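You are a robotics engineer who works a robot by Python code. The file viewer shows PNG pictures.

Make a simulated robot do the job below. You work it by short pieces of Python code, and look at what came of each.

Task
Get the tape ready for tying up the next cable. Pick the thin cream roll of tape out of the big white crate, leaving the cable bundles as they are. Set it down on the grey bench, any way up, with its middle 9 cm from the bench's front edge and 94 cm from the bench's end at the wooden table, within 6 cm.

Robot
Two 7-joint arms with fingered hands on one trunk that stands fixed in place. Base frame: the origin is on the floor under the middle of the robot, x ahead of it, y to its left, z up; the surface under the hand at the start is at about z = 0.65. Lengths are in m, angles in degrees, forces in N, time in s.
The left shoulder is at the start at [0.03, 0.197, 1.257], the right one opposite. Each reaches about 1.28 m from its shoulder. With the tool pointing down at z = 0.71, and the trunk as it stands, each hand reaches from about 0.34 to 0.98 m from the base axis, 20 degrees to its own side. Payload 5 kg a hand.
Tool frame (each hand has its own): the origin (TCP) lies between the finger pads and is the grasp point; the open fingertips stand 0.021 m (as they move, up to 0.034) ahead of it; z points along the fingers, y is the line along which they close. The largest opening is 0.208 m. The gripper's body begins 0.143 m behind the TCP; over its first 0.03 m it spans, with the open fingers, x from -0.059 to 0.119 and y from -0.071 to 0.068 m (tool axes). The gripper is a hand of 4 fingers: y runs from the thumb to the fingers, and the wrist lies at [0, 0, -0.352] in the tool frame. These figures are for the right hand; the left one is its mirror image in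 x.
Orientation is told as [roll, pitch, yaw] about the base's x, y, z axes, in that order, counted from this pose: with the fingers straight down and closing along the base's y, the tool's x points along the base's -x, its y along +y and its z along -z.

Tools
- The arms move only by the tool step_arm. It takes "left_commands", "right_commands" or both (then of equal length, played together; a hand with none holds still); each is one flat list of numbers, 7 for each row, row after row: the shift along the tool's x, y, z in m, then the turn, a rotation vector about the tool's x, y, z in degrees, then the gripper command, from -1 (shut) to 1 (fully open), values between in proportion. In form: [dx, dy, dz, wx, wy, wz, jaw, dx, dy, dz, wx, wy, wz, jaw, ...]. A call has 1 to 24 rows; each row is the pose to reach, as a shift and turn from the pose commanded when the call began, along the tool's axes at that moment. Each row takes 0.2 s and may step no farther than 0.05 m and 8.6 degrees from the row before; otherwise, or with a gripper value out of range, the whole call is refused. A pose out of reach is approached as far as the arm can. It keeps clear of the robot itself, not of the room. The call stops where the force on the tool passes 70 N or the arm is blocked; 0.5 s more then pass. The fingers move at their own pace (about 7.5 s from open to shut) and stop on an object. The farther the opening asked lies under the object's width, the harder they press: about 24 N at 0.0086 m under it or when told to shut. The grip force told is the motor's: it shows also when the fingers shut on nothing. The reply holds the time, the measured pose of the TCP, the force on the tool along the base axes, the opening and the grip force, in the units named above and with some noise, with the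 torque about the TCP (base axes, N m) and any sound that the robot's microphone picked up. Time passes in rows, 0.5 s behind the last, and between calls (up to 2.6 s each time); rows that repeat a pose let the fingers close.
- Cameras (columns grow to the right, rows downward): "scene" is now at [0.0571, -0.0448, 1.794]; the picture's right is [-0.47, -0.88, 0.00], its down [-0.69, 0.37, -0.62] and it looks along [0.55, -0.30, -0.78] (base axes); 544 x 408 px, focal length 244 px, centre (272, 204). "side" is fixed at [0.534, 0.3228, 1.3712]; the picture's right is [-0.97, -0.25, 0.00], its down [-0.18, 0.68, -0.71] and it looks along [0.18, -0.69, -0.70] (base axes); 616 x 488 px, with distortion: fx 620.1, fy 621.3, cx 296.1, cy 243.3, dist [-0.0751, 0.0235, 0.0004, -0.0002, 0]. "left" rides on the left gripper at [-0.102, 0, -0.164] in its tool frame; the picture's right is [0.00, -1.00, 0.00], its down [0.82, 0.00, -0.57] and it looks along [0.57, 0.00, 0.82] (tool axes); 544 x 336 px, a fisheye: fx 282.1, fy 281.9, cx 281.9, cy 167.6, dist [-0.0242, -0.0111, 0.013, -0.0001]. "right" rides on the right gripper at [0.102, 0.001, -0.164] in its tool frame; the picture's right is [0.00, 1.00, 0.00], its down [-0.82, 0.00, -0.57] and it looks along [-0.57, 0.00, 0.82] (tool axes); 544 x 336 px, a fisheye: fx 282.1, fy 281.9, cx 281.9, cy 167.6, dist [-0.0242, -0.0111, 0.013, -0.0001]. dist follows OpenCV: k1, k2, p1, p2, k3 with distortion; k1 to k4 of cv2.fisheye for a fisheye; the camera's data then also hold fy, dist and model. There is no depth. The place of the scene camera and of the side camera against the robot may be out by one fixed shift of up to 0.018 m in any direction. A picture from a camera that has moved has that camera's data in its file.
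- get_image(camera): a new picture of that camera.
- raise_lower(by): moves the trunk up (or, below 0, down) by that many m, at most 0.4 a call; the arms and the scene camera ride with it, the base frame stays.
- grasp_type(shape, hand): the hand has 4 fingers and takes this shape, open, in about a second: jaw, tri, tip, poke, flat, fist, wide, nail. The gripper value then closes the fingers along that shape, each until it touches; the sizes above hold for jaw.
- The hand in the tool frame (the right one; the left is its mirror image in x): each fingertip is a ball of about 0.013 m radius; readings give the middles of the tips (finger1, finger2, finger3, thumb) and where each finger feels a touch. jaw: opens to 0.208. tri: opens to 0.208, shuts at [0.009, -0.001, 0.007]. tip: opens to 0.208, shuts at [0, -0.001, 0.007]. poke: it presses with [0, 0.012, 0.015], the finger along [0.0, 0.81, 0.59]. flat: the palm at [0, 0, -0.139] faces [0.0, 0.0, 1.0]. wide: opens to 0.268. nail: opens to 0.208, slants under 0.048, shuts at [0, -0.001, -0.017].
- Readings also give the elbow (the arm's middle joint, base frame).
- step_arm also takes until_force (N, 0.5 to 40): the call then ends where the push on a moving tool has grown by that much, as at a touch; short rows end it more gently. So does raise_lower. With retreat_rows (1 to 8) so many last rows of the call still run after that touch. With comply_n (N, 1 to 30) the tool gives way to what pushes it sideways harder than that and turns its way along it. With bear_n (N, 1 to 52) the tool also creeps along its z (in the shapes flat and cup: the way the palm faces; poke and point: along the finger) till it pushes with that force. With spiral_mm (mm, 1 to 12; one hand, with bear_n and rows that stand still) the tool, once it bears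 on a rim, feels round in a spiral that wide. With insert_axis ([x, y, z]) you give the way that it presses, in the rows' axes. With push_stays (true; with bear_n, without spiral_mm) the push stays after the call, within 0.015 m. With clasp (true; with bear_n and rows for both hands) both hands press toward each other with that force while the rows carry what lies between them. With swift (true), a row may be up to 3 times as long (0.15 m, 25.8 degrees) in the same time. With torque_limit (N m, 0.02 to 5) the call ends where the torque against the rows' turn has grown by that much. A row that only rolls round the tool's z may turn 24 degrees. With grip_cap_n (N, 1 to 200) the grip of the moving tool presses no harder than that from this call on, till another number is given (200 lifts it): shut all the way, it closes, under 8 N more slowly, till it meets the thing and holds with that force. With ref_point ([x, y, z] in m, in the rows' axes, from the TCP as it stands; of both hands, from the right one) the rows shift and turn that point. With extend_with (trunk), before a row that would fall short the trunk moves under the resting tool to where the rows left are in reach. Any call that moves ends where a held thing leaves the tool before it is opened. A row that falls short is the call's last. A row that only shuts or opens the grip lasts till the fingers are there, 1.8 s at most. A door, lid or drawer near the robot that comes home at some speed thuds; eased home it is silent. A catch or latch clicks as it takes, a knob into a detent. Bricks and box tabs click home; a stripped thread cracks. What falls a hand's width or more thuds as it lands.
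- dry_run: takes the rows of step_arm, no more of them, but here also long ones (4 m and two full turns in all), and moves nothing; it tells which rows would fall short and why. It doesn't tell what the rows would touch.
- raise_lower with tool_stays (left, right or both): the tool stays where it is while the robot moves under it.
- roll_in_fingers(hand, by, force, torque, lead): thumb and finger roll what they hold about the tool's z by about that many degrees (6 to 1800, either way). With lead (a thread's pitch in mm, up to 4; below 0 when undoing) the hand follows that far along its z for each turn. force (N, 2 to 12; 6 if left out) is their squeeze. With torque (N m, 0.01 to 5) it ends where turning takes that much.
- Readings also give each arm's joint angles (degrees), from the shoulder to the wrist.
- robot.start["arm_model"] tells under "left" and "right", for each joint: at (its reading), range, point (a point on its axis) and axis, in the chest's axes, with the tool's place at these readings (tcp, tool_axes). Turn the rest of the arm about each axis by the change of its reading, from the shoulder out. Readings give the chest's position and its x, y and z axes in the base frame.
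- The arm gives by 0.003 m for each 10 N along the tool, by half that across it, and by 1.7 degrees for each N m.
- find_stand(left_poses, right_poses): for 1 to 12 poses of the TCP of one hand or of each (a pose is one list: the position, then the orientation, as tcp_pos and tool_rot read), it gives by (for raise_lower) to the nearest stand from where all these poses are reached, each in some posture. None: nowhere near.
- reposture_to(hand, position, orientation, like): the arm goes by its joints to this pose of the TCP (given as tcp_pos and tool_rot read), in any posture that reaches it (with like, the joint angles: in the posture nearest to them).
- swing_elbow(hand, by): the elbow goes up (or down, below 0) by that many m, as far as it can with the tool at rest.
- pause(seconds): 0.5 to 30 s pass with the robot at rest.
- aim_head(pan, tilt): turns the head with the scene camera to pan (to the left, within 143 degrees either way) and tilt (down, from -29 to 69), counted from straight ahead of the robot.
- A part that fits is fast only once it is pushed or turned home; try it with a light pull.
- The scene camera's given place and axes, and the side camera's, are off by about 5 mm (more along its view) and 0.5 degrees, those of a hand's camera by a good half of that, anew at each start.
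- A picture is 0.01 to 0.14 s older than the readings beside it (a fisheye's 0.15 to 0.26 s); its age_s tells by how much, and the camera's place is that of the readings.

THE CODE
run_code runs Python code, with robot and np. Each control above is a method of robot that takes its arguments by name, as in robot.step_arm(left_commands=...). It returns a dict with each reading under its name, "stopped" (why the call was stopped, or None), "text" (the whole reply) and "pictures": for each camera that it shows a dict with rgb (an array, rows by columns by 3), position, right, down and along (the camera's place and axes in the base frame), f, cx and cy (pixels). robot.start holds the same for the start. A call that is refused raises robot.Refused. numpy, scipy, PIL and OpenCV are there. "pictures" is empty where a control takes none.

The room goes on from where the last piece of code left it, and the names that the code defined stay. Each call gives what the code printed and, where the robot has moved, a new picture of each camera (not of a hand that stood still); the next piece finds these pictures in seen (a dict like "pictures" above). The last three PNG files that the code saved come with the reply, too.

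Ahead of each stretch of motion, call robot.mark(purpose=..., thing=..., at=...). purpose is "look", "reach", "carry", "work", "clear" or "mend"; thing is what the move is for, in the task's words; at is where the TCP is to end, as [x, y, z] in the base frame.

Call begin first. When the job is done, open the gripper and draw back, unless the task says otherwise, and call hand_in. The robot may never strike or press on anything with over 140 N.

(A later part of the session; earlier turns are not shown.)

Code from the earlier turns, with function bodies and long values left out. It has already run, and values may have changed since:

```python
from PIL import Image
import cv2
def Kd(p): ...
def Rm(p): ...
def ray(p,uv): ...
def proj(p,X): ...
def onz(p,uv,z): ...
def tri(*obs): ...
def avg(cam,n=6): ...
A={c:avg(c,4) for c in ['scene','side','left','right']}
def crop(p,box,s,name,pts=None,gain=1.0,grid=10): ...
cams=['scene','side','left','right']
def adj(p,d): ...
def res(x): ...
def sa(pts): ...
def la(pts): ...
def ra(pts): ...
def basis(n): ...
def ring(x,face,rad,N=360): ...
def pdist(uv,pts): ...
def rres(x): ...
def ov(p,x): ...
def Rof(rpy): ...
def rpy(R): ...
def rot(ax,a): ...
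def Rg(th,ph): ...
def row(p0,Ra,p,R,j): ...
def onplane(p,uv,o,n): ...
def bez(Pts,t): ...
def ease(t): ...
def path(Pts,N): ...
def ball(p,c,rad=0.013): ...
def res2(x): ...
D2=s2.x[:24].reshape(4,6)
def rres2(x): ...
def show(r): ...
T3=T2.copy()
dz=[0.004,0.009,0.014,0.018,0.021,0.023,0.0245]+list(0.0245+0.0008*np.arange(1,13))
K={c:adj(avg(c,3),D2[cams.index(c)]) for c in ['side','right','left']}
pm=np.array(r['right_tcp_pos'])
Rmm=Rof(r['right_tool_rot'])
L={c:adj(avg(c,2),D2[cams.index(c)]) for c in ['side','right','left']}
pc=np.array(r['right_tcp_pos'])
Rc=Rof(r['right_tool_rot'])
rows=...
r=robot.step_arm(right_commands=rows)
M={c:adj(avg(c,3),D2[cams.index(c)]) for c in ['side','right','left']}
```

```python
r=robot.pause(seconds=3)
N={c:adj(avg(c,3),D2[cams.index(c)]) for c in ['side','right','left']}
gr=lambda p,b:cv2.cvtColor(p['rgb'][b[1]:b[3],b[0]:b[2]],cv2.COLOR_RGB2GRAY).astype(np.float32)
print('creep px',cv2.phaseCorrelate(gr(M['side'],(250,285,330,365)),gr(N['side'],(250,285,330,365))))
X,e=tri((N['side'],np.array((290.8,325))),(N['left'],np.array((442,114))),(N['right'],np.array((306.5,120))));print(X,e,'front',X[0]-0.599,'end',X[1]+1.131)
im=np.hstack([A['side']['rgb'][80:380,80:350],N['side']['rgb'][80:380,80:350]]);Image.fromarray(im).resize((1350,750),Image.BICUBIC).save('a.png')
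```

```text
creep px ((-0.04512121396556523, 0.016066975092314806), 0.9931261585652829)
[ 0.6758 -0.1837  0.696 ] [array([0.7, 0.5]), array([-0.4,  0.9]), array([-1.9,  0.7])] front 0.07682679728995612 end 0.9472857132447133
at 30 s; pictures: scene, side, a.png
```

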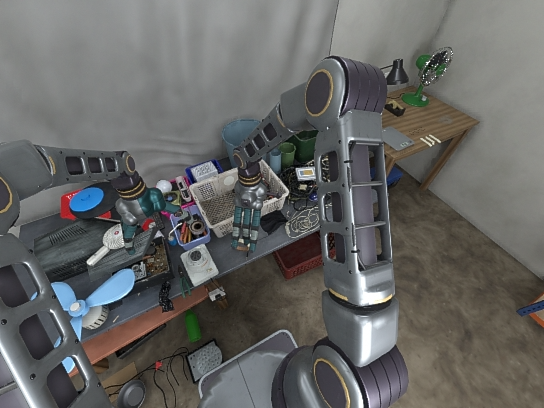

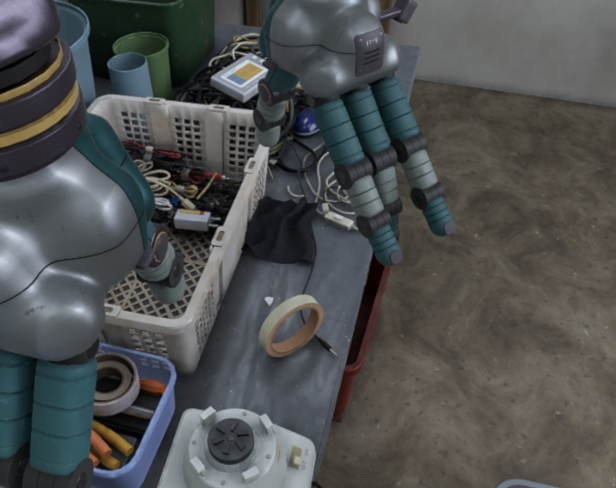

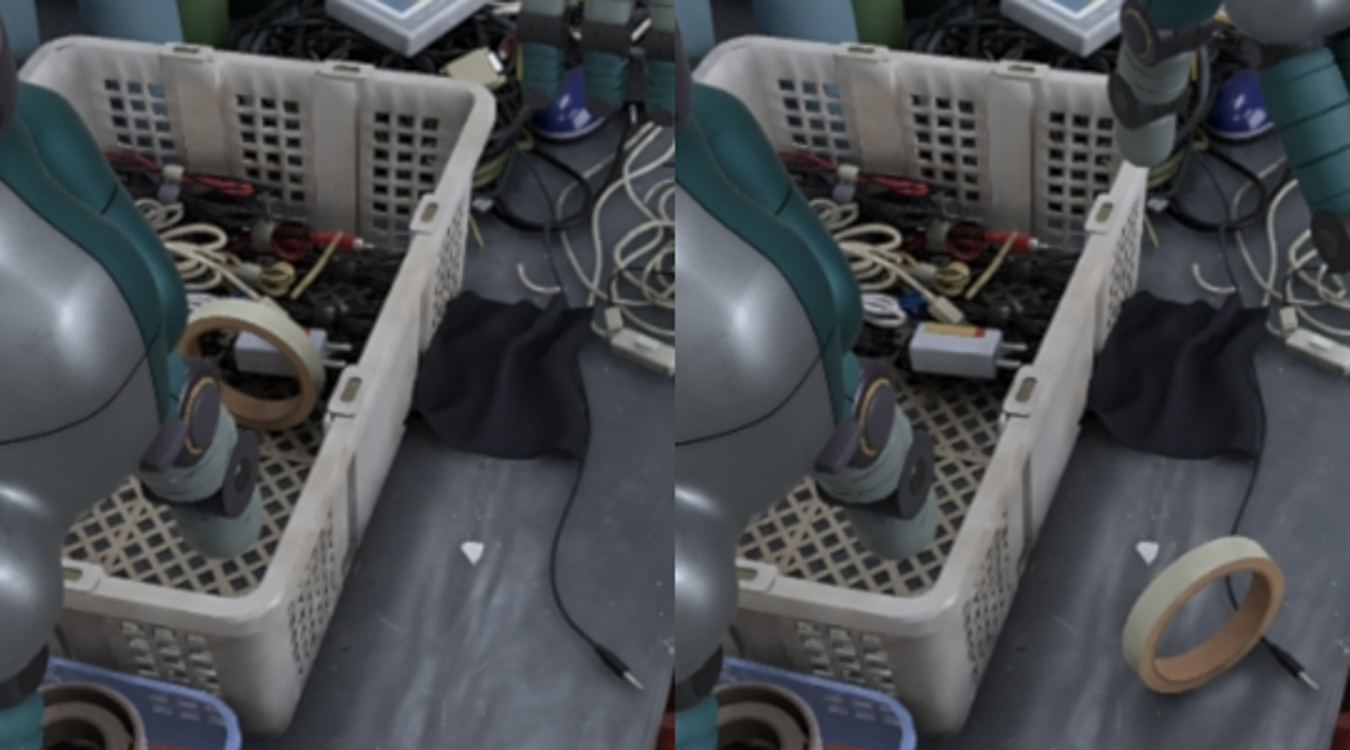

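Request:
hand_in()

```text
Handed in.
```

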